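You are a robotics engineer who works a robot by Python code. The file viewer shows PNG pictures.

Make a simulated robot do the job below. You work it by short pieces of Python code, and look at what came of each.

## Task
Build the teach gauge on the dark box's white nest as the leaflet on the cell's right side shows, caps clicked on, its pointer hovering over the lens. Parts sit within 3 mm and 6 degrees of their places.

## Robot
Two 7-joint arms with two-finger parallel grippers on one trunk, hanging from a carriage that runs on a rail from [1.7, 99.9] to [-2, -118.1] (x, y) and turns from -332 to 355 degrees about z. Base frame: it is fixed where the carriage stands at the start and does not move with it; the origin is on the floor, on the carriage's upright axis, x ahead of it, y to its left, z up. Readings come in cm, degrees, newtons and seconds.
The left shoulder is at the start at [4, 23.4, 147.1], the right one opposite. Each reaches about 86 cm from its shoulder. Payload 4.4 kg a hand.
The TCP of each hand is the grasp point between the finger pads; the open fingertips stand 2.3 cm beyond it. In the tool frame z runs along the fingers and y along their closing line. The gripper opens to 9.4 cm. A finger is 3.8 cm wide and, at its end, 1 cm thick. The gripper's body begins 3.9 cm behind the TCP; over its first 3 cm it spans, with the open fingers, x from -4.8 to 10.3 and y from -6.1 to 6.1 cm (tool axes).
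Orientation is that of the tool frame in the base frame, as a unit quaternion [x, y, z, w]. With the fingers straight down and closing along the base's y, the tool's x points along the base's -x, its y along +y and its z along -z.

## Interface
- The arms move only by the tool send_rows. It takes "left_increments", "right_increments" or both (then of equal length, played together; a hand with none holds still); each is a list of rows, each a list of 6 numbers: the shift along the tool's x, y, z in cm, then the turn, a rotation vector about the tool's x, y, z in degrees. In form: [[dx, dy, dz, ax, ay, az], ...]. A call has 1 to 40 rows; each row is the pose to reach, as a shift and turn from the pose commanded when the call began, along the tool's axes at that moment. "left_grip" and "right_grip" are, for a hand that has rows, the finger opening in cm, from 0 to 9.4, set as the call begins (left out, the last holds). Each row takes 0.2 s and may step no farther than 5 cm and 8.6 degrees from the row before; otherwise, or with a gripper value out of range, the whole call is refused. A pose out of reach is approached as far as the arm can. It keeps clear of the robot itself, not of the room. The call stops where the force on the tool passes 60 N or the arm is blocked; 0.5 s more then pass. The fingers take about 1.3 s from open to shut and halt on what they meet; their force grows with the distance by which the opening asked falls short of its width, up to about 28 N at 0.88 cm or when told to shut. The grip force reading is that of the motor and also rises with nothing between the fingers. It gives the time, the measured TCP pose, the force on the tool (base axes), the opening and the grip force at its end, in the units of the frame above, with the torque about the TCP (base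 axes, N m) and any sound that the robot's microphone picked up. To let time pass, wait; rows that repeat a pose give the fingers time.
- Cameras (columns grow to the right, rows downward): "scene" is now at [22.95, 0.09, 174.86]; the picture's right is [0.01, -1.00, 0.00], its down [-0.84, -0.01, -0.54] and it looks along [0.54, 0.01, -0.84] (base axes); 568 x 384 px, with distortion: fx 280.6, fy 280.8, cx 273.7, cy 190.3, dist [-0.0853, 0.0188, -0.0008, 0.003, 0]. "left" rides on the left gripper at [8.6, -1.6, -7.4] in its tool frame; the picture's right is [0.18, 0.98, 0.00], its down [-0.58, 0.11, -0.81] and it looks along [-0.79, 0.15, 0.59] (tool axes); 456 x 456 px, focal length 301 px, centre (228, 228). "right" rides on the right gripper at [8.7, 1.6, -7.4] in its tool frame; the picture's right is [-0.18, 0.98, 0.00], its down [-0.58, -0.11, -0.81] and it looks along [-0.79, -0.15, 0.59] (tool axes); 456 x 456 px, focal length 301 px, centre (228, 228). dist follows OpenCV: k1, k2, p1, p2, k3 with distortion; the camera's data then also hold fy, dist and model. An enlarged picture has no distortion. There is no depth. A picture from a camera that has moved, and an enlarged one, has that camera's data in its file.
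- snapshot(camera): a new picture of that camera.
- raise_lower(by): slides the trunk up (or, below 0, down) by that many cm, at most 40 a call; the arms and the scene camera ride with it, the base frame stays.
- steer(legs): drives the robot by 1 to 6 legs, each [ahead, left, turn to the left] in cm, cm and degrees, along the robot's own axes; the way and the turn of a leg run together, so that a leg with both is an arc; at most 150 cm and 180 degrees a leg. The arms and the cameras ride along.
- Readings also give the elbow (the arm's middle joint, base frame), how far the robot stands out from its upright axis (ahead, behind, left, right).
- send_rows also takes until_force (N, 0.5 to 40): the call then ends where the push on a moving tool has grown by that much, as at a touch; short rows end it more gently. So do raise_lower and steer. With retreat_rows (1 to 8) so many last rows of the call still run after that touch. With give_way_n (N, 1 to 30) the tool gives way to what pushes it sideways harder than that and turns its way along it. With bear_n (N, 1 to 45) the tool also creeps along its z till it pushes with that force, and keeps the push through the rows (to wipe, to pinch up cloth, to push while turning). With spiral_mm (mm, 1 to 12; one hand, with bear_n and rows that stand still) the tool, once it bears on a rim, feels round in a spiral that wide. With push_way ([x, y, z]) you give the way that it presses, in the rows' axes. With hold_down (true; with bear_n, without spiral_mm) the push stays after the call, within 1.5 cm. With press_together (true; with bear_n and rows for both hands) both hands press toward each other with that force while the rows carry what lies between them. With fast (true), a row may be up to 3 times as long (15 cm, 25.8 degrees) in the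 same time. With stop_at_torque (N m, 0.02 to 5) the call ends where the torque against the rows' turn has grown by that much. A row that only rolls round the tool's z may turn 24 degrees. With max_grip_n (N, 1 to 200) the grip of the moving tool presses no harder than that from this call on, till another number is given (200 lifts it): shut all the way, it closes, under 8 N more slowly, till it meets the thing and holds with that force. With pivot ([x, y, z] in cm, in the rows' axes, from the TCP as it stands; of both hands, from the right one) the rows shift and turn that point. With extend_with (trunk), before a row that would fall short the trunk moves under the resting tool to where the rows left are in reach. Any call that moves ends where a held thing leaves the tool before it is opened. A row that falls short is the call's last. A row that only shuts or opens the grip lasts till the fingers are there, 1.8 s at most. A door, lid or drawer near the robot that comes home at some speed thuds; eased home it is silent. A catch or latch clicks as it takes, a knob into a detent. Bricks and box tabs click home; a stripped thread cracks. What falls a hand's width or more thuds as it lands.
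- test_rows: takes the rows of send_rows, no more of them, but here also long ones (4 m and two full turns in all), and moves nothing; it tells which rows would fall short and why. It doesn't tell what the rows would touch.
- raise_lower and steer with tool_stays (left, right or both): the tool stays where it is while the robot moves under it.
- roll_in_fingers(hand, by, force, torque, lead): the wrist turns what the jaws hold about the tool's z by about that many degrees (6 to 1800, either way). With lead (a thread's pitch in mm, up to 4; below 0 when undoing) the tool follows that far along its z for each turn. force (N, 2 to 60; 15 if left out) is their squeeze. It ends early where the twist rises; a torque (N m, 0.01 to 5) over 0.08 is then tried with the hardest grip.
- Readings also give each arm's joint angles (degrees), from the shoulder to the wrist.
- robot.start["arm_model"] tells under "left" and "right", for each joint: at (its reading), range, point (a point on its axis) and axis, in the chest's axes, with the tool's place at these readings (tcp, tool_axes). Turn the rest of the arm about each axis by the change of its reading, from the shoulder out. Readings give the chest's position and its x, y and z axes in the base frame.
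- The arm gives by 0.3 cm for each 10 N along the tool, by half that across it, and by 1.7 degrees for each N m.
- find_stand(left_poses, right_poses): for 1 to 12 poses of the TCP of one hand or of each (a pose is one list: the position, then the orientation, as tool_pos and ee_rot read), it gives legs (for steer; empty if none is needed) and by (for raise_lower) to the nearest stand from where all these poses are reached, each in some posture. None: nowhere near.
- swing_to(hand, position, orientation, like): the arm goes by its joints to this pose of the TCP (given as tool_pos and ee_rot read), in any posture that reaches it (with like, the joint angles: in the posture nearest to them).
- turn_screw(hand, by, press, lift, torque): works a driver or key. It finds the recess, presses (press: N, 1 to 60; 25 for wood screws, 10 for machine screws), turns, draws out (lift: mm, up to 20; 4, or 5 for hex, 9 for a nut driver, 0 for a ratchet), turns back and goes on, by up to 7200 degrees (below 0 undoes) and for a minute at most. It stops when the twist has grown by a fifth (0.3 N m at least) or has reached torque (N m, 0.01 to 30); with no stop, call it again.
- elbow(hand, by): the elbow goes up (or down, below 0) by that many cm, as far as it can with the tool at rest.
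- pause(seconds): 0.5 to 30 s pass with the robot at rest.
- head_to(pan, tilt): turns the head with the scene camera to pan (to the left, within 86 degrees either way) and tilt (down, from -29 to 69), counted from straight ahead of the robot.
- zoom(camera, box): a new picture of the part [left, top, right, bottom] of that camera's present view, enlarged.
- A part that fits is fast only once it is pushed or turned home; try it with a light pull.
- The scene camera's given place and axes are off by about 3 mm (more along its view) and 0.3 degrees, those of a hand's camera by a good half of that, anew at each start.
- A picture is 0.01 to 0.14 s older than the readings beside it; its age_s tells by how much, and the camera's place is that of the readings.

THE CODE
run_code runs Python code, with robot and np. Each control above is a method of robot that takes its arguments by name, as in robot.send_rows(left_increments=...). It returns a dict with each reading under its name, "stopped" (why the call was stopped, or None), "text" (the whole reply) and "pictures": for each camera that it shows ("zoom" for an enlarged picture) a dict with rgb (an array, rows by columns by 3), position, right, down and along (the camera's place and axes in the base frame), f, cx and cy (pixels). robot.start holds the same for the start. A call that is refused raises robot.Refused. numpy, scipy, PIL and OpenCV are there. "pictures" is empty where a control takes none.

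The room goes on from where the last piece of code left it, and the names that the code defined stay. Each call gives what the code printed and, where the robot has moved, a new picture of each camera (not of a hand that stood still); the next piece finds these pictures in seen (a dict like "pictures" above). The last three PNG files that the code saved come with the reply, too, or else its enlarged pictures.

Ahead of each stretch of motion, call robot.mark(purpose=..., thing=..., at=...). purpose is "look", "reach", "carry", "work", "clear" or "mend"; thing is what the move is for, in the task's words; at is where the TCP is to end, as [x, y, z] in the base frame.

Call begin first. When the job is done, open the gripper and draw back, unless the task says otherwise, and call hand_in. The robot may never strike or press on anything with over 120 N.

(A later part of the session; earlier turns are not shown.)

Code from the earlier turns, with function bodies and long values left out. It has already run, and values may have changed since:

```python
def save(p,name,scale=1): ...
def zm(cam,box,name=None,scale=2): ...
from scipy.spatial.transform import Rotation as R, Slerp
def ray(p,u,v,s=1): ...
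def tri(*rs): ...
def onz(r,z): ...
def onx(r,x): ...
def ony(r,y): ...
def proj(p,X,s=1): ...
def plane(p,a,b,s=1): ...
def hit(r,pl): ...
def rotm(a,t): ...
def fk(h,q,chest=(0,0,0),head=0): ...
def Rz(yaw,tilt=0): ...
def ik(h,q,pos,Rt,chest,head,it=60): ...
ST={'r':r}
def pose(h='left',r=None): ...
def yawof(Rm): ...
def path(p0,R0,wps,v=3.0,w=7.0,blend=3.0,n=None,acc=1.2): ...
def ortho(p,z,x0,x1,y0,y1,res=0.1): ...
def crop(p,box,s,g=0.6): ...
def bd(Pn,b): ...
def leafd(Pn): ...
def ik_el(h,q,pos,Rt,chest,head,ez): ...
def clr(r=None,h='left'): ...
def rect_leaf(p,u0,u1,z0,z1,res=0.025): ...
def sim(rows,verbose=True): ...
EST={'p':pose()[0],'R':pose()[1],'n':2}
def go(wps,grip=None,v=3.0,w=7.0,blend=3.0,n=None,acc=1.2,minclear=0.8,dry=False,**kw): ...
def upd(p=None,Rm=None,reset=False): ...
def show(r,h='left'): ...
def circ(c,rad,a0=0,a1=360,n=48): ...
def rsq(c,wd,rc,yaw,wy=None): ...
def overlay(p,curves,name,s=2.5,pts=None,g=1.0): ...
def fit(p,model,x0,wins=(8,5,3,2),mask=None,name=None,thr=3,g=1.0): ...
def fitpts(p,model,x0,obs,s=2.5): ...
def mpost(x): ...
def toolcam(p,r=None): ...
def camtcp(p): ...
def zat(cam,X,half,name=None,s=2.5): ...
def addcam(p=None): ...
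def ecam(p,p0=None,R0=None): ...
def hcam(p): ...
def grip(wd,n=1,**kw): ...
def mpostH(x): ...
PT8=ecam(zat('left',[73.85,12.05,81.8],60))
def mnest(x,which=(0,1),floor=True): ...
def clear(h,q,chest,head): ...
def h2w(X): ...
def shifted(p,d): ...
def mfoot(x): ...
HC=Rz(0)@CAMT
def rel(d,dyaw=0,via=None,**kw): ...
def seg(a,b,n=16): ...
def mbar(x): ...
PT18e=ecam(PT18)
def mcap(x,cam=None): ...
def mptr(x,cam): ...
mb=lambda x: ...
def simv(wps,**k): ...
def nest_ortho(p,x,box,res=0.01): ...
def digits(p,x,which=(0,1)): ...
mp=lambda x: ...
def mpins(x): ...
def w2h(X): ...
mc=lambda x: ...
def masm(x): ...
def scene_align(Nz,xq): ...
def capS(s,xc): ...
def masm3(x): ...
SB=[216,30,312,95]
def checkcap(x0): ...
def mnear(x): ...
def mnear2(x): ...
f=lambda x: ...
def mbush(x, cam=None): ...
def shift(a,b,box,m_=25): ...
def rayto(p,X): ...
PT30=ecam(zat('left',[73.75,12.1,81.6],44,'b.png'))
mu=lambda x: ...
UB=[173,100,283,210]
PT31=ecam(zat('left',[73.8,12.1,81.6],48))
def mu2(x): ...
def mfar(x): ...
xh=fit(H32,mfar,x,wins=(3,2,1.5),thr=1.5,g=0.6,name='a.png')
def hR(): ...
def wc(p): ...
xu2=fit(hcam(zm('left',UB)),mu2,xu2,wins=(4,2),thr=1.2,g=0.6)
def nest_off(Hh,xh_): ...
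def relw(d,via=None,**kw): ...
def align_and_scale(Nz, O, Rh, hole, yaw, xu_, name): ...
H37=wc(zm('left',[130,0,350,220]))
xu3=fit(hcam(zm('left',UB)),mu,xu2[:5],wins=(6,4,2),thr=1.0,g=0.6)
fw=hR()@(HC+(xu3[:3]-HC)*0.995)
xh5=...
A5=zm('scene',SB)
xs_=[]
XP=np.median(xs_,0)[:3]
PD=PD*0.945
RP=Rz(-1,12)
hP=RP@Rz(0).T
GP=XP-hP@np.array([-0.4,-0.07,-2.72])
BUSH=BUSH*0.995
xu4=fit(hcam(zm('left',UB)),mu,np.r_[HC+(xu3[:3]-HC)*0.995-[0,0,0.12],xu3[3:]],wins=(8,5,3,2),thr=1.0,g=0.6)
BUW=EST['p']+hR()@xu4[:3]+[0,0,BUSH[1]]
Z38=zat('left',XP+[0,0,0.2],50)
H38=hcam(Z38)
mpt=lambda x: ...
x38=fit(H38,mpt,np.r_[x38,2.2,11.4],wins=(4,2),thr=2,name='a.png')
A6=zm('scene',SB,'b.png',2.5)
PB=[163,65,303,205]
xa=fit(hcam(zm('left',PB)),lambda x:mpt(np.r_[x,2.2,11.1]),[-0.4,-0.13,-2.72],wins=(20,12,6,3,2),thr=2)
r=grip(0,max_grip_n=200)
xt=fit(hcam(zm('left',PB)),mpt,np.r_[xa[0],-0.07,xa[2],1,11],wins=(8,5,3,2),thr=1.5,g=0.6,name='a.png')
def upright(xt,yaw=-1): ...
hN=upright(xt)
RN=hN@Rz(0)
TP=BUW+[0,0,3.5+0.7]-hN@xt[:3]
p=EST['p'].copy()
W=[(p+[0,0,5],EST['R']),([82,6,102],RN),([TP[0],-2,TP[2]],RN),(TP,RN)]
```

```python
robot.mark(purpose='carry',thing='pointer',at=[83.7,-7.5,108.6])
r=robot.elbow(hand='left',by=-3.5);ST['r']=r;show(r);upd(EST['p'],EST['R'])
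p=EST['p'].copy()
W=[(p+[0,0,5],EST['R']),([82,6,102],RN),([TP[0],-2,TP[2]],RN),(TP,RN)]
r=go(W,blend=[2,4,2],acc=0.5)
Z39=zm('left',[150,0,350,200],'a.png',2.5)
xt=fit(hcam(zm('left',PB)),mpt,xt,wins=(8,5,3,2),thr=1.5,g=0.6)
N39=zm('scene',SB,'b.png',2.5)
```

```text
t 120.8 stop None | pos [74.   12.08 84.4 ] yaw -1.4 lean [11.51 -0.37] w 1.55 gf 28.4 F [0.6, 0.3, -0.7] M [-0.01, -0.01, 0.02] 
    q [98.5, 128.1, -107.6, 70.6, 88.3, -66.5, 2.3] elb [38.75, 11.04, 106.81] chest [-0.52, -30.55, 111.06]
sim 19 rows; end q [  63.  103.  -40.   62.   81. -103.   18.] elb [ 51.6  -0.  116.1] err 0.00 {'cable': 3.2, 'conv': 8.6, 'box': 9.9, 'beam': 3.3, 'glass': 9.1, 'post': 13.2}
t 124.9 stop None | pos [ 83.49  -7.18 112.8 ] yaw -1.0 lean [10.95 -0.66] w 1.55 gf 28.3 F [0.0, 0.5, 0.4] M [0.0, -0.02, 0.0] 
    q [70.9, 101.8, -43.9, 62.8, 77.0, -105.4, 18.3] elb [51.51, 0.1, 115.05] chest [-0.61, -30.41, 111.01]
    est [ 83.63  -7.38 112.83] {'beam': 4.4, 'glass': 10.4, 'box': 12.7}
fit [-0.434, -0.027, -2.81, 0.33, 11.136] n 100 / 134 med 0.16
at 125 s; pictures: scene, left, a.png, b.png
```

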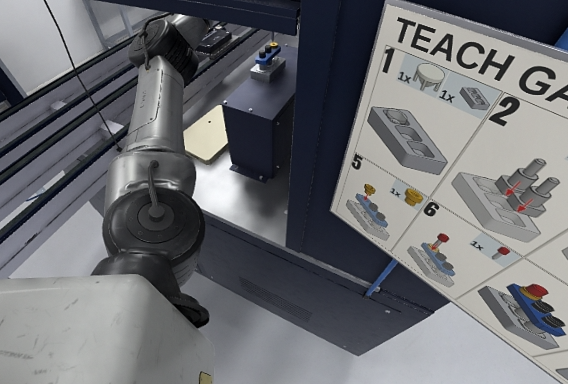

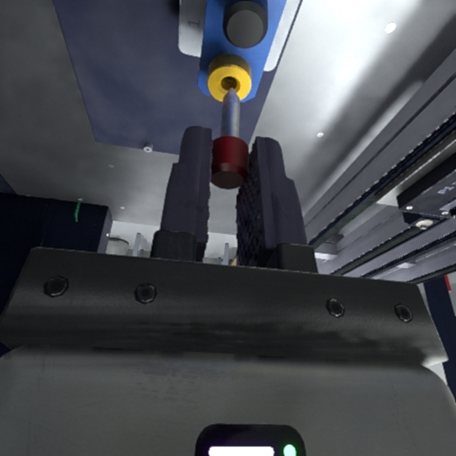

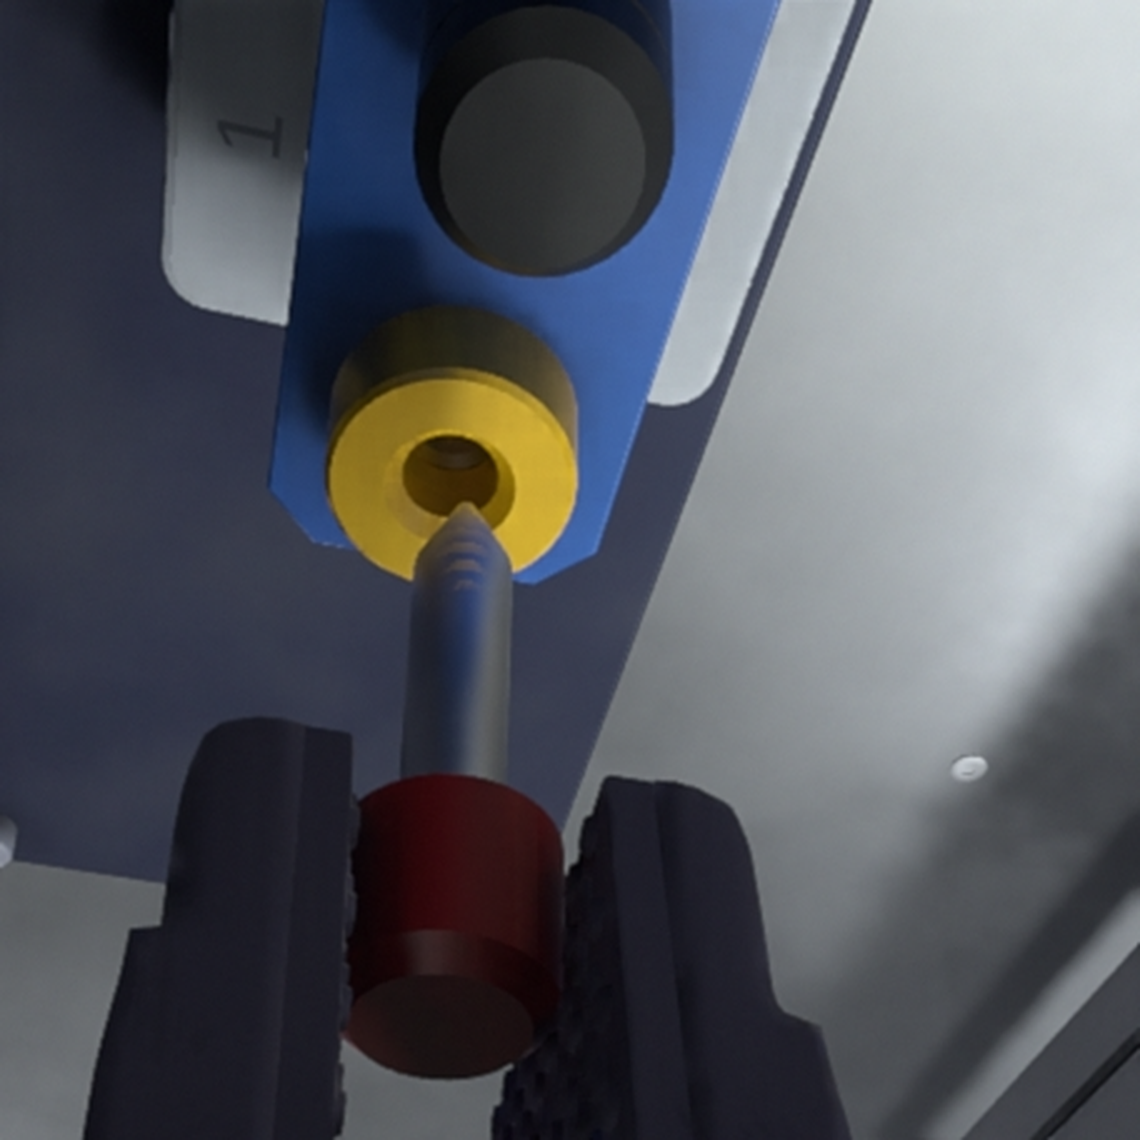

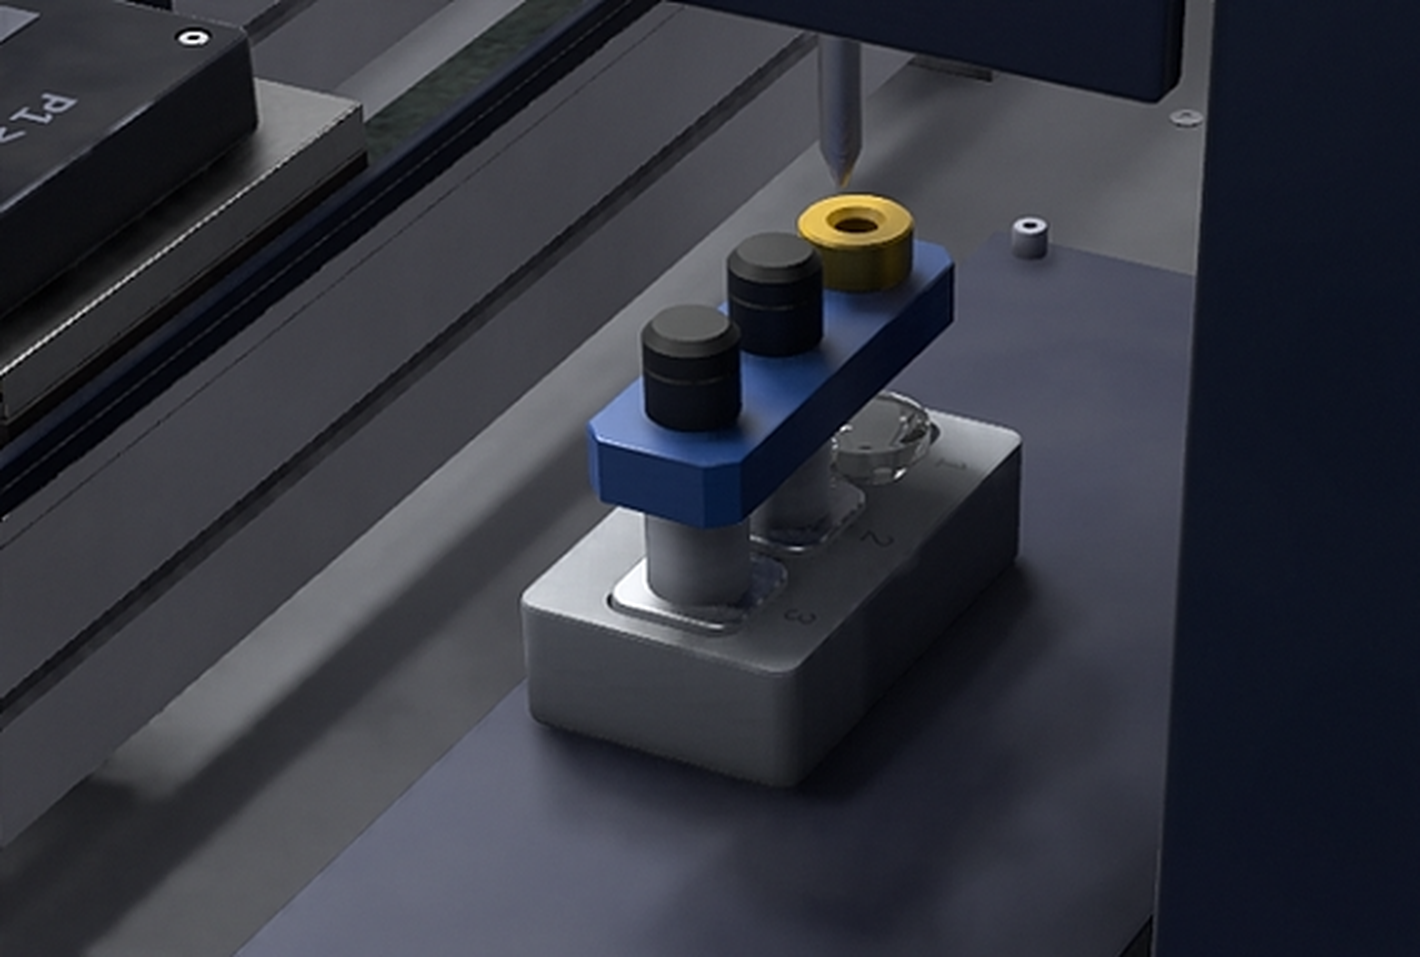

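```python
def bush_in_hand(Hh,guess,name=None,mask=None):
    rv=R.from_matrix(hR().T@rotm([0,0,1],np.radians(yawof(EST['R'])))).as_rotvec(degrees=True)
    x=fit(Hh,lambda x:[mu(np.r_[x,rv[:2]])[i] for i in(0,3)],guess,wins=(14,8,5,3),thr=2,g=0.6,mask=mask)
    return fit(Hh,lambda x:mu(np.r_[x,rv[:2]]),x,wins=(4,2,1.5),thr=2,g=0.6,name=name,mask=mask)
H39=hcam(Z39)
g0=w2h(onz(ray(ecam(Z39),452,480,2.5),BUW[2])-[0,0,BUSH[1]])
xb_=bush_in_hand(H39,g0,'a.png');BT=h2w(xb_)+[0,0,BUSH[1]];print('bush top',BT)
def scene_on_bush(Nz,BT):
    dist=(BT-Nz['position'])@Nz['along'];d0=(np.array([856,218])-proj(Nz,BT,2.5))/2.5/Nz['f']*dist
    d=fit(Nz,lambda d:[circ(BT,BUSH[0]-0.04,-130,110)+d[0]*Nz['right']+d[1]*Nz['down']],d0,wins=(2,1.5),g=0.6)
    return shifted(Nz,-d[0]*Nz['right']-d[1]*Nz['down'])
Ns=scene_on_bush(N39,BT)
TIP,e=tri(ray(ecam(Z39),466,508,2.5),ray(Ns,844.5,187,2.5));print('tip',TIP,e,'offset',BT-TIP)
ax=hR()@R.from_rotvec([xt[3],xt[4],0],degrees=True).as_matrix()[:,2];print('axis',np.degrees(ax[:2]))
for s in(1,0.99,0.98,0.97):
    hb=h2w(HC+(xt[:3]-HC)*s);print(s,hb-TIP,proj(Ns,hb-ax*(hb[2]-TIP[2]-2.6),2.5))
```

```text
fit [-1.262, -0.141, -7.565] n 67 / 78 med 0.25
fit [-1.206, -0.134, -7.699] n 144 / 186 med 0.29
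bush top [ 83.91  -7.56 105.91]
fit [-0.474, 0.773] n 48 / 48 med 0.10
tip [ 83.51  -7.48 106.63] [0.03, 0.03] offset [ 0.4  -0.07 -0.73]
axis [ 0.15 -0.04]
1 [0.23 0.06 3.36] [845.18  34.27]
0.99 [0.13 0.05 3.44] [843.44  36.52]
0.98 [0.03 0.03 3.53] [841.7   38.77]
0.97 [-0.07  0.02  3.61] [839.95  41.02]
at 125 s; pictures: a.png
```

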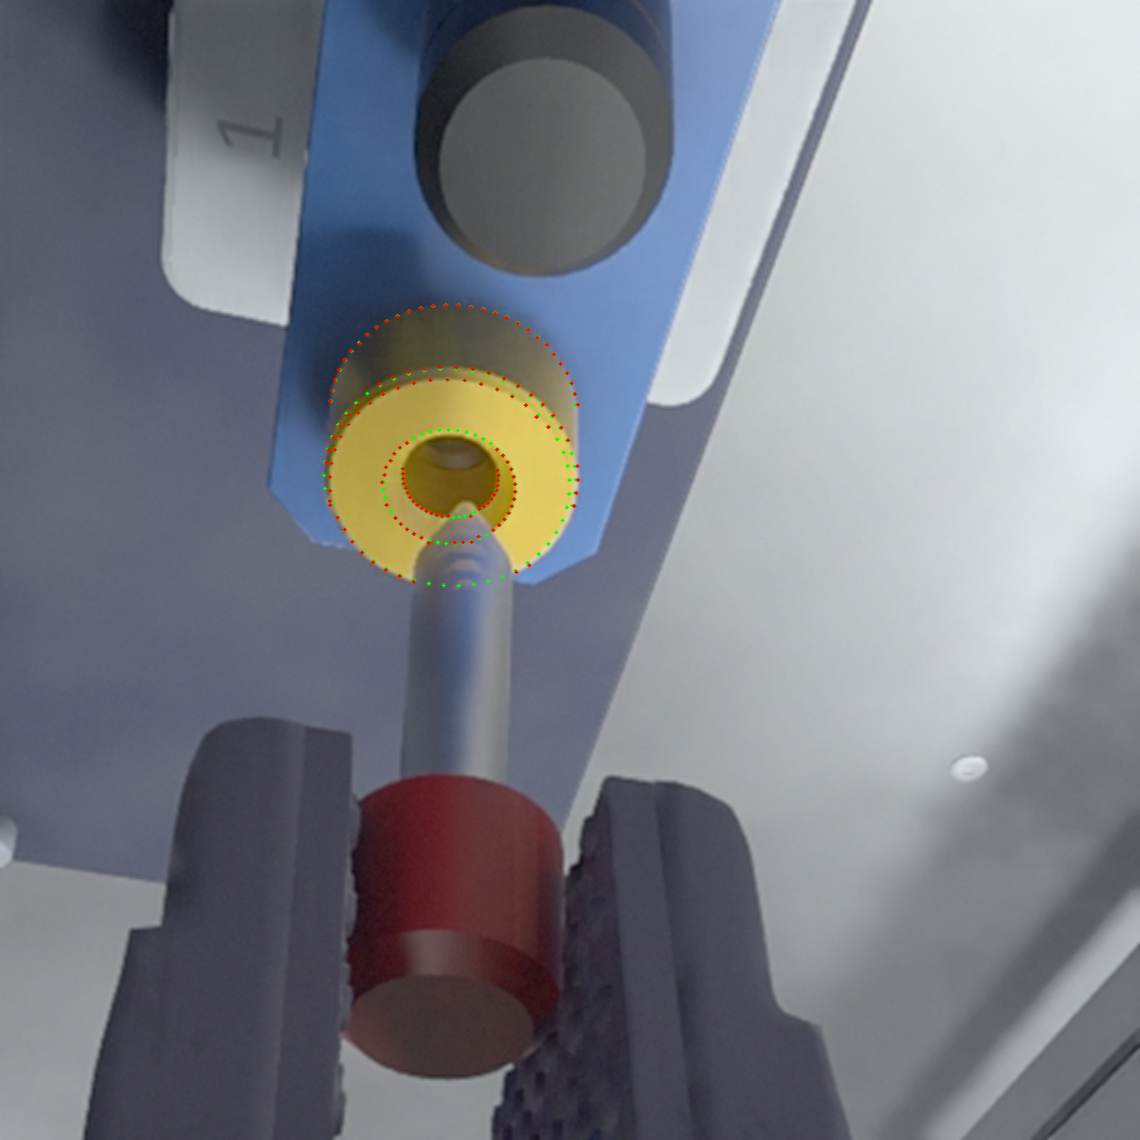

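```python
PD=PD*0.98;xt=np.r_[HC+(xt[:3]-HC)*0.98,xt[3:]]
r=relw([0.38,-0.09,-0.95],via=[[0.38,-0.09,-0.5]],v=0.4,acc=0.4,blend=0.1)
H40=hcam(zm('left',[150,0,350,200]))
xb_=bush_in_hand(H40,w2h(BT-[0,0,BUSH[1]]),'c.png',mask=lambda u,v:~((u>400)&(u<525)&(v>490)))
d=hR()@(xb_-xt[:3])+[0,0,BUSH[1]];print('bore - head',d)
assert np.linalg.norm(d[:2])<0.22 and abs(d[2]+3.3)<0.25
r=relw([d[0]*0.8,d[1]*0.8,d[2]+0.03],via=[[d[0]*0.8,d[1]*0.8,-0.25]],v=0.35,acc=0.35,blend=0.02,until_force=2.5)
zm('left',[150,20,350,220],'a.png',2.5)
A7=zm('scene',SB,'b.png',2.5)
```

```text
sim 3 rows; end q [  66.  103.  -44.   62.   81. -102.   18.] elb [ 51.3   0.4 115.7] err 0.00 {'beam': 3.7, 'glass': 9.6, 'post': 13.4}
t 125.8 stop None | pos [ 84.    -7.34 111.96] yaw -1.0 lean [10.95 -0.66] w 1.55 gf 28.0 F [0.8, -0.4, 0.3] M [-0.01, 0.0, 0.01] 
    q [70.7, 101.5, -45.3, 62.0, 77.5, -103.8, 18.1] elb [51.9, -0.02, 114.64] chest [-0.61, -30.4, 111.01]
    est [ 84.01  -7.43 111.9 ] {'beam': 4.6, 'glass': 10.5, 'box': 12.5}
fit [-1.613, -0.093, -6.559] n 62 / 78 med 0.23
fit [-1.584, -0.087, -6.625] n 109 / 186 med 0.30
bore - head [-0.2  -0.05 -3.27]
sim 10 rows; end q [ 72. 105. -55.  65.  83. -97.  20.] elb [ 50.7   1.4 114.9] err 0.00 {'beam': 4.4, 'glass': 10.3, 'box': 12.9}
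t 128.2 stop None | pos [ 83.75  -7.4  108.7 ] yaw -1.0 lean [10.95 -0.66] w 1.55 gf 27.5 F [1.0, 0.5, -1.3] M [0.0, 0.01, 0.0] 
    q [71.9, 104.7, -55.1, 65.8, 83.4, -97.2, 20.4] elb [50.6, 1.7, 114.97] chest [-0.61, -30.4, 111.01]
    est [ 83.82  -7.45 108.67] {'beam': 4.5, 'glass': 10.3, 'box': 13.5}
at 128 s; pictures: scene, left, c.png, a.png, b.png
```

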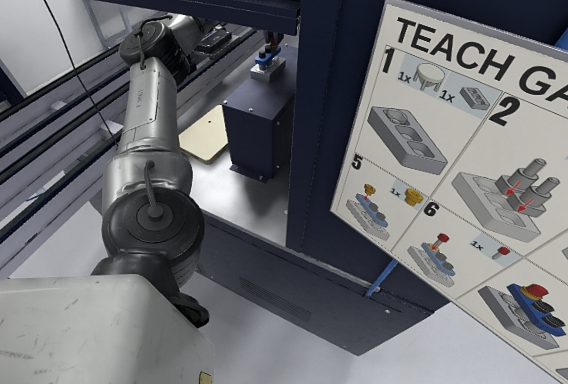

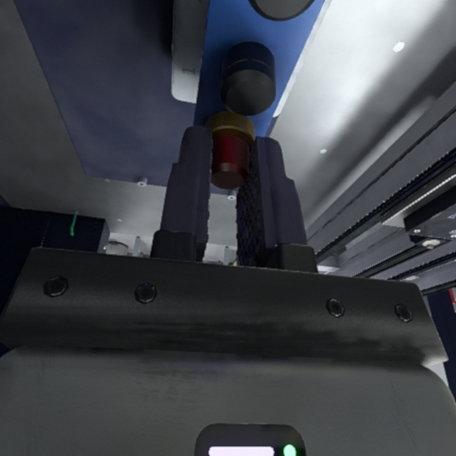

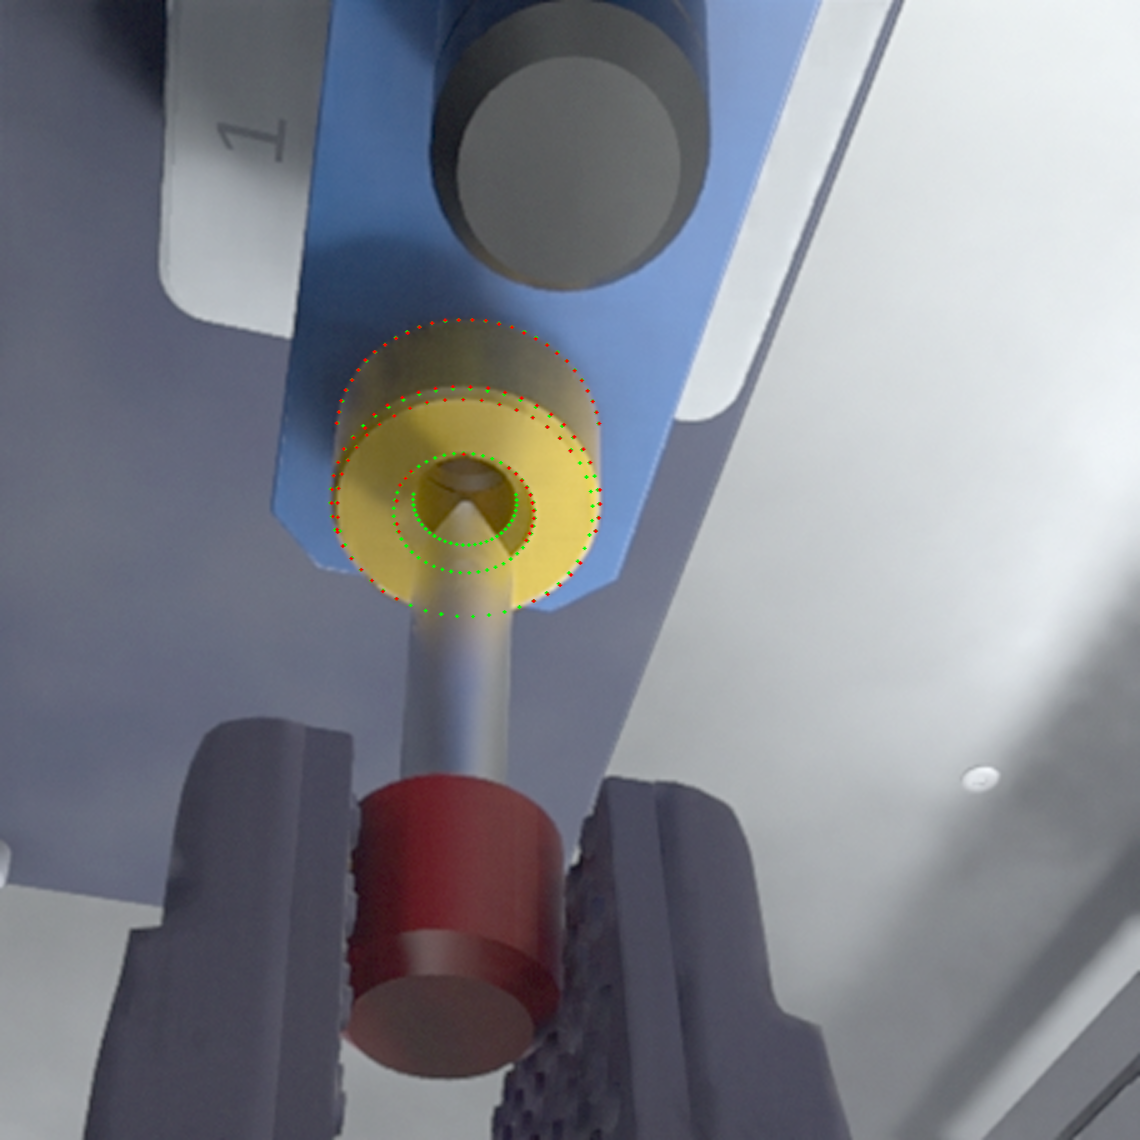

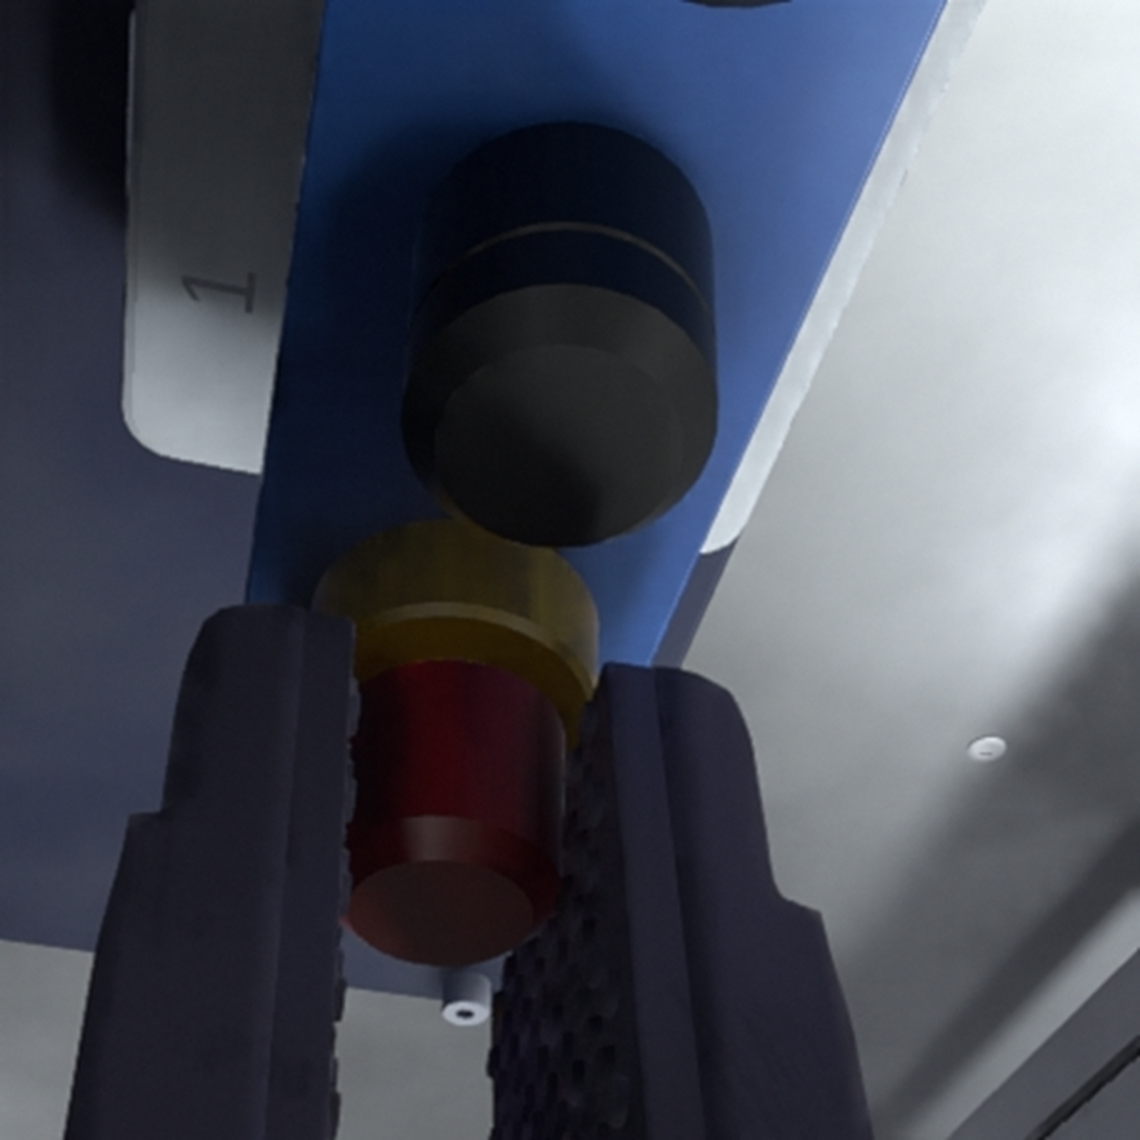

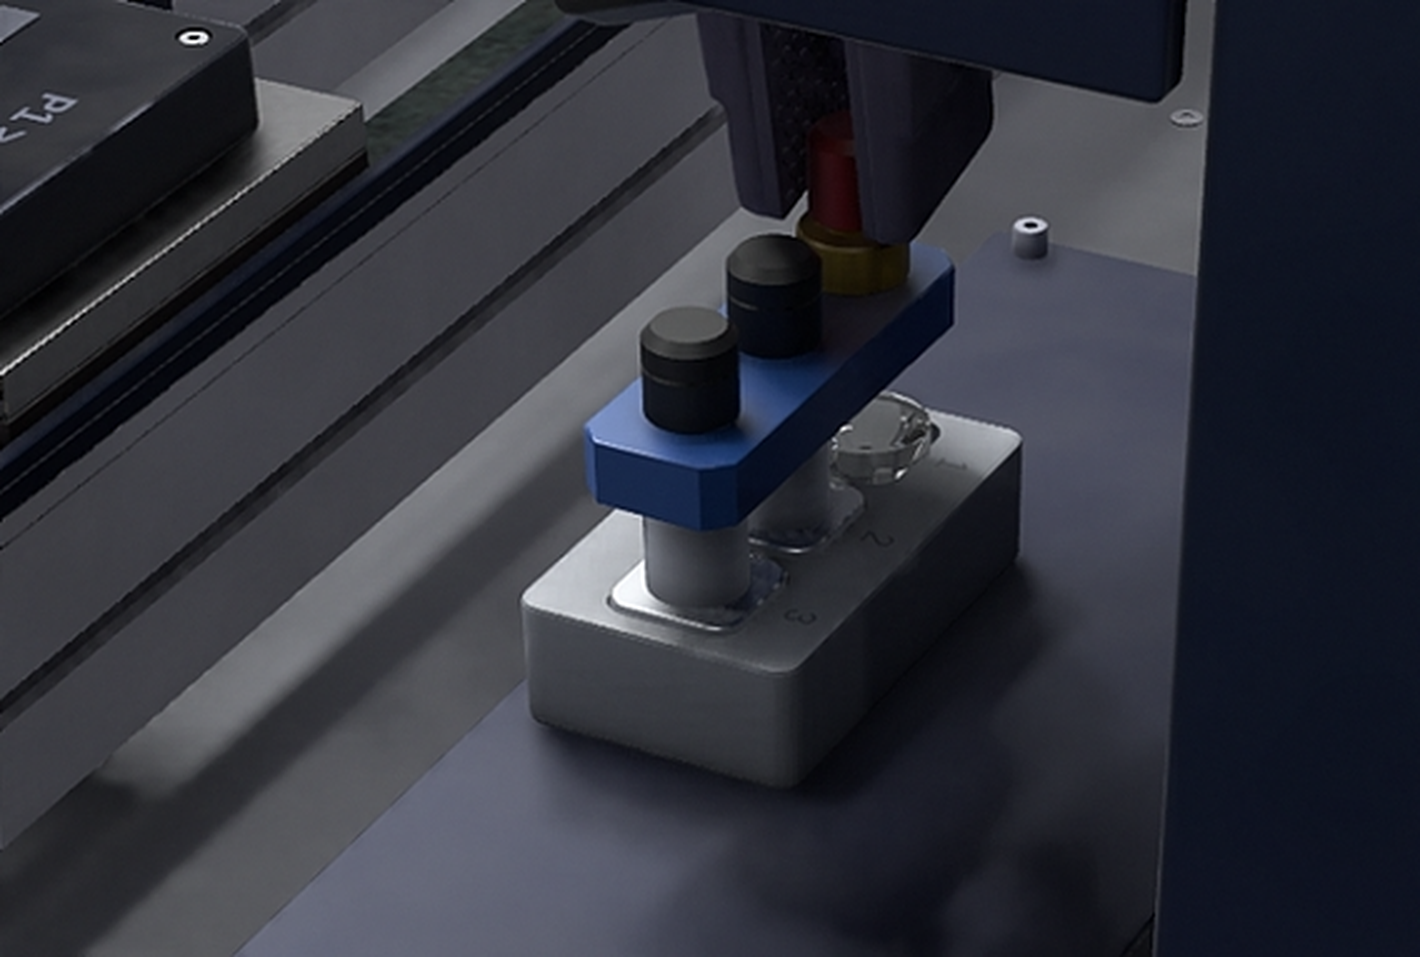

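```python
print(EST['p'], EST['R'])
show(ST['r'])
zm('scene',SB,'b.png',2.5)
zm('left',[0,0,456,456],'l.png',2)
```

```text
[ 83.82  -7.45 108.67] [[-0.98  0.02  0.19]
 [ 0.02  1.   -0.01]
 [-0.19 -0.01 -0.98]]
t 128.2 stop None | pos [ 83.75  -7.4  108.7 ] yaw -1.0 lean [10.95 -0.66] w 1.55 gf 27.5 F [1.0, 0.5, -1.3] M [0.0, 0.01, 0.0] 
    q [71.9, 104.7, -55.1, 65.8, 83.4, -97.2, 20.4] elb [50.6, 1.7, 114.97] chest [-0.61, -30.4, 111.01]
at 128 s; pictures: b.png, l.png
```

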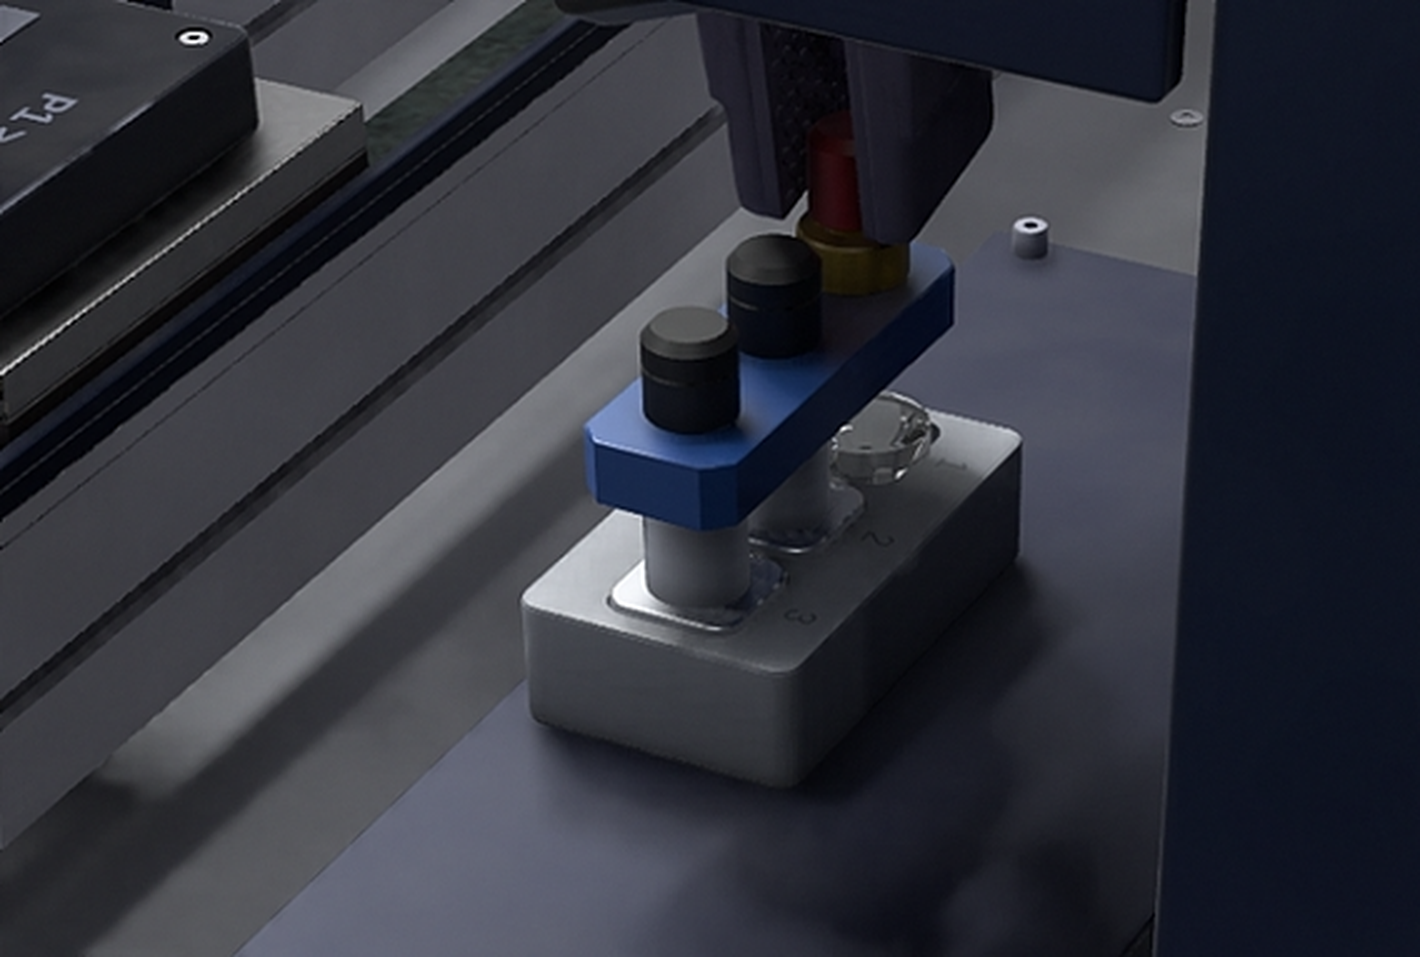

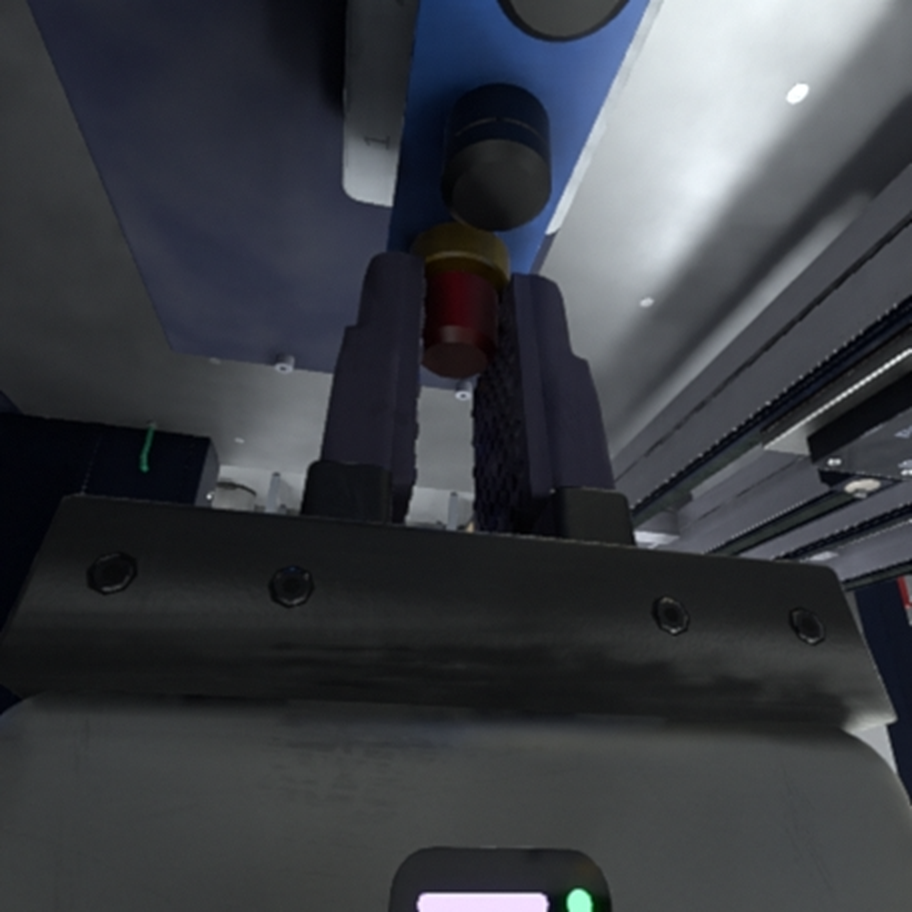

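```python
Rm=EST['R']
W=[((83.8,-7.45,111.4),Rm),((83.0,0.0,111.4),Rm),((80,6,105),Rm),((66,7,99),Rm)]
simv(W,blend=[0.6,2,3],acc=0.6,v=3.0)
go(W,blend=[0.6,2,3],acc=0.6,v=3.0,dry=True)
```

```text
[ 83.7  -7.4 109.3] -1 [ 72. 104. -54.  65.  83. -98.  20.] [ 50.8   1.3 114.9] {'beam': 4.5, 'glass': 10.3, 'box': 13.4}
[ 83.7  -7.4 110.4] -1 [  71.  104.  -51.   64.   81. -100.   19.] [ 51.1   0.9 115. ] {'beam': 4.4, 'glass': 10.3, 'box': 13.2}
[ 83.7  -6.7 111.4] -1 [  71.  103.  -48.   63.   80. -102.   18.] [ 51.1   0.8 115.1] {'beam': 4.3, 'glass': 10.2, 'box': 13.3}
[ 83.4  -4.3 111.4] -1 [  71.  105.  -49.   61.   80. -102.   15.] [ 50.4   1.6 115.3] {'beam': 4.1, 'glass': 9.8, 'cable': 14.0}
[ 83.1  -1.5 111.4] -1 [  72.  107.  -50.   59.   81. -101.   11.] [ 49.7   2.4 115.6] {'beam': 3.7, 'glass': 9.5, 'cable': 13.0}
[ 82.5   0.9 110.4] -1 [ 73. 109. -54.  59.  83. -99.   9.] [ 48.6   3.6 115.6] {'beam': 3.5, 'glass': 9.5, 'cable': 11.7}
[ 81.6   2.8 108.5] -1 [ 76. 112. -61.  61.  85. -96.   8.] [ 47.1   5.1 115.2] {'beam': 3.8, 'glass': 9.9, 'cable': 10.0}
[ 80.6   4.6 106.5] -1 [ 79. 115. -67.  63.  87. -93.   7.] [ 45.7   6.4 114.7] {'beam': 4.2, 'cable': 8.7, 'glass': 10.4}
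[ 79.    5.9 104.8] -1 [ 82. 119. -72.  67.  88. -91.   8.] [ 43.9   8.  114.2] {'beam': 4.6, 'cable': 7.2, 'glass': 10.8}
[ 76.6   6.3 103.6] -1 [ 84. 123. -75.  74.  89. -89.  10.] [ 41.4   9.7 113.8] {'beam': 5.0, 'cable': 5.9, 'glass': 11.0}
[ 73.9   6.5 102.4] -1 [ 85. 128. -78.  81.  90. -88.  13.] [ 38.8  11.2 113.3] {'cable': 4.7, 'beam': 5.7, 'glass': 11.4}
[ 71.2   6.7 101.3] -1 [ 87. 132. -80.  87.  89. -87.  14.] [ 36.2  12.4 112.8] {'cable': 3.7, 'beam': 6.3, 'glass': 12.0}
[ 69.1   6.8 100.4] -1 [ 88. 136. -82.  92.  89. -86.  16.] [ 34.2  13.2 112.4] {'cable': 3.0, 'beam': 6.7, 'glass': 12.7}
[67.5  6.9 99.7] -1 [ 89. 138. -83.  95.  89. -85.  16.] [ 32.6  13.7 112. ] {'cable': 2.8, 'beam': 7.1, 'glass': 13.0}
[66.5  7.  99.2] -1 [ 89. 140. -84.  97.  89. -85.  17.] [ 31.6  14.  111.8] {'cable': 2.8, 'beam': 7.3, 'glass': 13.3}
[65.9  7.  99. ] -1 [ 89. 141. -84.  98.  89. -85.  17.] [ 31.   14.2 111.7] {'cable': 2.9, 'beam': 7.5, 'box': 13.2}
sim 16 rows; end q [ 89. 141. -84.  98.  89. -85.  17.] elb [ 31.   14.2 111.7] err 0.00 {'beam': 3.5, 'glass': 9.5, 'box': 13.2, 'cable': 2.8}
NOT MOVED every row is in reach
at 128 s; pictures: scene
```

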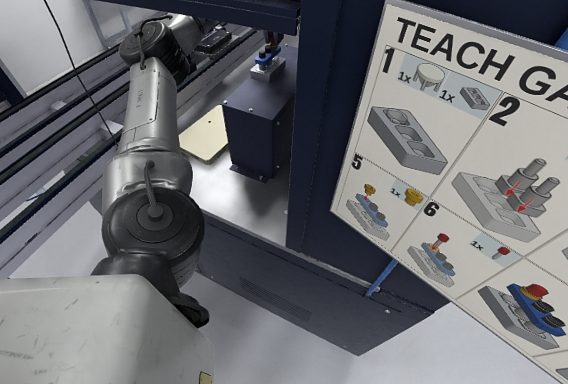

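```python
def view(p,Rm,X):
    c=np.array(p)+Rm@np.array([8.6,-1.6,-7.4]);d=Rm.T@(np.array(X)-c)
    a=np.array([0.18,0.98,0])@d;b=np.array([-0.58,0.11,-0.81])@d;z=np.array([-0.79,0.15,0.59])@d
    return c.round(1),(228+301*a/z).round(),(228+301*b/z).round()
for p,y in [((72,7,97.3),-20),((74,7,97.3),-22),((70,7,97.3),-16)]:
    print(view(p,Rz(y,11),(83.8,-7.45,102.3)),view(p,Rz(y,11),(83.8,-7.45,107.5)),view(p,Rz(y,11),(77.4,-7.45,106.5)))
W=[((83.8,-7.45,111.5),Rm),((83.0,0.5,111.5),Rm),((79,6.5,105),Rz(-10,11)),((71,7,97.5),Rz(-22,11))]
simv(W,blend=[0.6,2,3],acc=0.6,v=3.0)
go(W,blend=[0.6,2,3],acc=0.6,v=3.0,dry=True)
```

```text
(array([ 62.2,   8.9, 102.9]), np.float64(60.0), np.float64(355.0)) (array([ 62.2,   8.9, 102.9]), np.float64(38.0), np.float64(441.0)) (array([ 62.2,   8.9, 102.9]), np.float64(-52.0), np.float64(442.0))
(array([ 64.3,   9.2, 102.9]), np.float64(50.0), np.float64(354.0)) (array([ 64.3,   9.2, 102.9]), np.float64(25.0), np.float64(446.0)) (array([ 64.3,   9.2, 102.9]), np.float64(-83.0), np.float64(449.0))
(array([ 60.1,   8.2, 102.9]), np.float64(57.0), np.float64(355.0)) (array([ 60.1,   8.2, 102.9]), np.float64(36.0), np.float64(437.0)) (array([ 60.1,   8.2, 102.9]), np.float64(-41.0), np.float64(437.0))
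[ 83.7  -7.4 109.3] -1 [ 72. 104. -54.  65.  83. -98.  20.] [ 50.8   1.3 114.9] {'beam': 4.5, 'glass': 10.3, 'box': 13.4}
[ 83.7  -7.4 110.4] -1 [  71.  104.  -51.   64.   81. -100.   19.] [ 51.1   0.9 115. ] {'beam': 4.4, 'glass': 10.3, 'box': 13.2}
[ 83.7  -6.8 111.5] -1 [  71.  103.  -48.   63.   79. -102.   18.] [ 51.2   0.7 115.1] {'beam': 4.3, 'glass': 10.2, 'box': 13.2}
[ 83.4  -4.5 111.5] -1 [  71.  105.  -49.   61.   80. -102.   15.] [ 50.5   1.5 115.3] {'beam': 4.1, 'glass': 9.9, 'box': 13.9}
[ 83.2  -1.7 111.5] -1 [  72.  107.  -50.   59.   81. -101.   12.] [ 49.8   2.3 115.6] {'beam': 3.8, 'glass': 9.5, 'cable': 13.2}
[ 82.6   0.9 110.9] -2 [  73.  109.  -53.   58.   82. -100.    8.] [ 48.8   3.4 115.7] {'beam': 3.5, 'glass': 9.4, 'cable': 12.0}
[ 81.5   2.7 109.2] -4 [ 76. 112. -60.  61.  85. -97.   5.] [ 47.2   5.  115.3] {'beam': 3.6, 'glass': 9.8, 'cable': 10.1}
[ 80.3   4.5 107.2] -7 [ 79. 115. -66.  63.  87. -94.   2.] [ 45.7   6.5 114.8] {'beam': 4.0, 'cable': 8.6, 'glass': 10.2}
[ 79.    5.9 105.3] -10 [ 82. 119. -71.  66.  89. -92.  -1.] [ 44.    7.9 114.2] {'beam': 4.6, 'cable': 7.3, 'glass': 10.8}
[ 77.2   6.6 103.4] -13 [ 85. 122. -75.  71.  90. -89.  -3.] [ 42.1   9.3 113.4] {'beam': 5.4, 'cable': 6.1, 'glass': 11.4}
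[ 75.1   6.8 101.4] -16 [ 87. 126. -79.  76.  91. -87.  -5.] [ 39.9  10.6 112.6] {'cable': 5.0, 'beam': 6.5, 'glass': 12.3}
[73.4  6.9 99.8] -18 [ 89. 129. -82.  81.  91. -86.  -6.] [ 38.2  11.5 111.9] {'cable': 4.1, 'beam': 7.5, 'glass': 13.2}
[72.2  7.  98.7] -20 [ 90. 131. -84.  83.  91. -85.  -7.] [ 37.   12.1 111.4] {'cable': 3.5, 'beam': 8.2, 'box': 13.4}
[71.4  7.  97.9] -21 [ 91. 132. -85.  85.  91. -84.  -8.] [ 36.2  12.5 111. ] {'cable': 3.2, 'beam': 8.7, 'box': 12.8}
[70.9  7.  97.5] -22 [ 91. 133. -86.  86.  91. -84.  -9.] [ 35.8  12.6 110.9] {'cable': 3.0, 'beam': 9.0, 'box': 12.5}
sim 15 rows; end q [ 91. 133. -86.  86.  91. -84.  -9.] elb [ 35.8  12.6 110.9] err 0.00 {'beam': 3.5, 'glass': 9.4, 'box': 12.5, 'cable': 3.0}
NOT MOVED every row is in reach
at 128 s; pictures: scene
```

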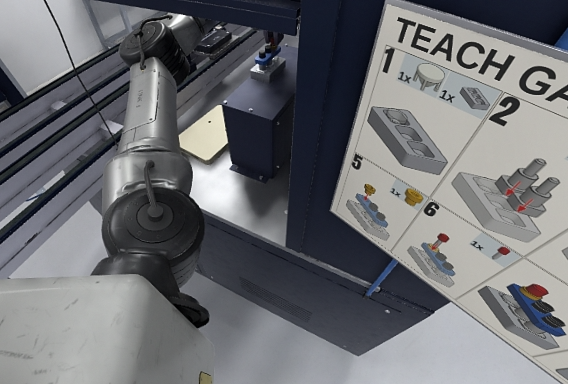

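```python
for p,y,t in [((76,7,108),-25,16),((75,7,108),-22,18),((74,7,109),-22,18),((73,6,109),-20,18)]:
    print(view(p,Rz(y,t),(83.8,-7.45,102.3)),view(p,Rz(y,t),(83.8,-7.45,107.5))[1:],view(p,Rz(y,t),(77.4,-7.45,106.5))[1:])
W=[((83.8,-7.45,111.5),Rm),((82.5,1.0,111.5),Rz(-3,12)),((75,7,108),Rz(-24,18))]
simv(W,blend=[0.6,3],acc=0.6,v=3.0)
rows=path(EST['p'],EST['R'],W,blend=[0.6,3],acc=0.6,v=3.0);print(robot.test_rows(left_increments=rows)['text'])
```

```text
(array([ 66. ,   9.9, 112.7]), np.float64(83.0), np.float64(192.0)) (np.float64(68.0), np.float64(255.0)) (np.float64(-12.0), np.float64(207.0))
(array([ 64.7,   9.4, 112.4]), np.float64(81.0), np.float64(188.0)) (np.float64(67.0), np.float64(250.0)) (np.float64(-8.0), np.float64(205.0))
(array([ 63.7,   9.4, 113.4]), np.float64(91.0), np.float64(182.0)) (np.float64(78.0), np.float64(241.0)) (np.float64(12.0), np.float64(196.0))
(array([ 62.6,   8.1, 113.4]), np.float64(102.0), np.float64(185.0)) (np.float64(89.0), np.float64(243.0)) (np.float64(31.0), np.float64(199.0))
[ 83.7  -7.4 109.2] -1 [ 72. 104. -54.  65.  83. -98.  20.] [ 50.8   1.3 114.9] {'beam': 4.5, 'glass': 10.3, 'box': 13.4}
[ 83.7  -7.4 110.3] -1 [  71.  104.  -51.   64.   81. -100.   19.] [ 51.    0.9 115. ] {'beam': 4.4, 'glass': 10.3, 'box': 13.2}
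[ 83.7  -7.  111.5] -1 [  71.  103.  -48.   63.   79. -102.   18.] [ 51.2   0.7 115. ] {'beam': 4.4, 'glass': 10.2, 'box': 13.2}
[ 83.3  -4.9 111.5] -2 [  71.  105.  -49.   62.   81. -101.   15.] [ 50.4   1.6 115.3] {'beam': 4.1, 'glass': 9.8, 'cable': 14.0}
[ 82.9  -2.2 111.5] -2 [  72.  107.  -51.   61.   81. -100.   12.] [ 49.5   2.6 115.6] {'beam': 3.6, 'glass': 9.5, 'cable': 12.8}
[ 82.2   0.3 111.3] -4 [ 73. 110. -53.  61.  83. -99.   8.] [ 48.4   3.8 115.8] {'beam': 3.2, 'glass': 9.3, 'cable': 11.4}
[ 80.8   2.3 110.8] -7 [ 76. 114. -58.  64.  86. -97.   4.] [ 46.5   5.7 115.6] {'beam': 2.8, 'glass': 9.2, 'cable': 9.4}
[ 78.9   3.9 109.9] -13 [ 80. 118. -63.  69.  88. -94.  -2.] [ 44.    7.7 115. ] {'beam': 2.7, 'cable': 7.4, 'glass': 9.1}
[ 77.3   5.1 109.1] -17 [ 83. 122. -66.  72.  90. -93.  -6.] [ 42.1   9.2 114.3] {'beam': 3.1, 'cable': 6.2, 'glass': 9.2}
[ 76.1   6.1 108.6] -21 [ 85. 124. -67.  74.  91. -92. -10.] [ 40.7  10.1 113.7] {'beam': 3.6, 'cable': 5.4, 'glass': 9.5}
[ 75.3   6.7 108.2] -23 [ 87. 126. -68.  75.  91. -91. -13.] [ 39.8  10.6 113.3] {'beam': 3.7, 'cable': 4.7, 'glass': 9.8}
[ 74.9   7.  108. ] -24 [ 87. 127. -69.  76.  92. -91. -14.] [ 39.4  10.9 113.1] {'beam': 3.8, 'cable': 4.3, 'glass': 10.0}
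every row is in reach
at 128 s; pictures: scene
```

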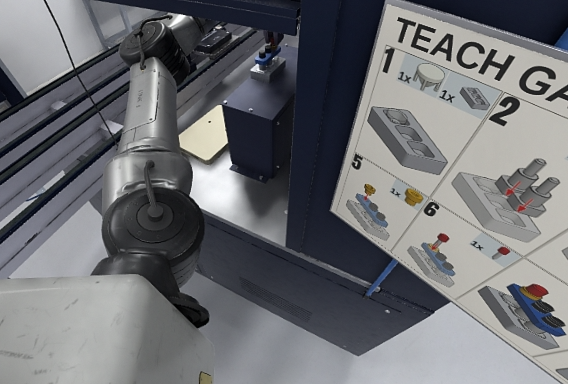

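```python
W=[((83.8,-7.45,111.6),Rm),((82.5,1.0,111.5),Rz(-3,11)),((73.5,6.5,107.5),Rz(-22,15))]
rows=path(EST['p'],EST['R'],W,blend=[0.6,3],acc=0.6,v=3.0);c,e=sim(rows);assert c>2
robot.mark(purpose='clear',thing='pointer',at=[73.5,6.5,107.5])
grip(4.0)
assert ST['r']['left_opening']>3.3 if 'left_opening' in ST['r'] else True
r=go(W,blend=[0.6,3],acc=0.6,v=3.0)
print(r['text'][-300:])
A8=zm('scene',SB,'b.png',2.5)
H8=zat('left',(81,-7.45,103.5),70,'l.png',2.2)
```

```text
sim 12 rows; end q [ 87. 128. -70.  79.  91. -93. -10.] elb [ 38.5  11.3 113.2] err 0.00 {'beam': 2.7, 'glass': 9.0, 'box': 13.1, 'cable': 4.2}
t 129.2 stop None | pos [ 83.75  -7.39 108.71] yaw -1.0 lean [10.95 -0.66] w 3.97 gf 0.0 F [-0.2, -0.6, 0.0] M [0.0, -0.04, 0.0] 
    q [71.9, 104.7, -55.1, 65.8, 83.4, -97.2, 20.4] elb [50.6, 1.7, 114.97] chest [-0.61, -30.4, 111.01]
    {'left_mean force': [0.12, 0.01, -0.4], 'right_mean force': [-0.17, -0.15, 0.09]}
sim 12 rows; end q [ 87. 128. -70.  79.  91. -93. -10.] elb [ 38.5  11.3 113.2] err 0.00 {'beam': 2.7, 'glass': 9.0, 'box': 13.1, 'cable': 4.2}
t 132.1 stop None | pos [ 73.46   6.45 107.43] yaw -22.1 lean [13.71 -5.69] w 3.97 gf 0.1 F [0.8, 0.1, 0.6] M [0.02, 0.03, -0.02] 
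    q [87.4, 128.0, -69.7, 79.6, 91.0, -93.6, -9.9] elb [38.66, 11.3, 113.09] chest [-0.62, -30.4, 111.02]
    est [ 73.49   6.49 107.48] {'beam': 3.7, 'cable': 4.2, 'glass': 10.0}
ool's z of: [160.0, -180.0]
trunk travel left (down, up): [-24.7, 52.3]
robot x, y, heading: [-0.71, -30.38, -60.2]
stands out: [38.7, 24.6, 87.3, 56.4]
chest position: [-0.62, -30.4, 111.02]
chest axes: [[0.4999, -0.8661, 0.0], [0.8661, 0.4999, 0.0], [0.0001, 0.0, 1.0]]
head pan, tilt: [86.0, 52.0]
at 132 s; pictures: scene, left, b.png, l.png
```

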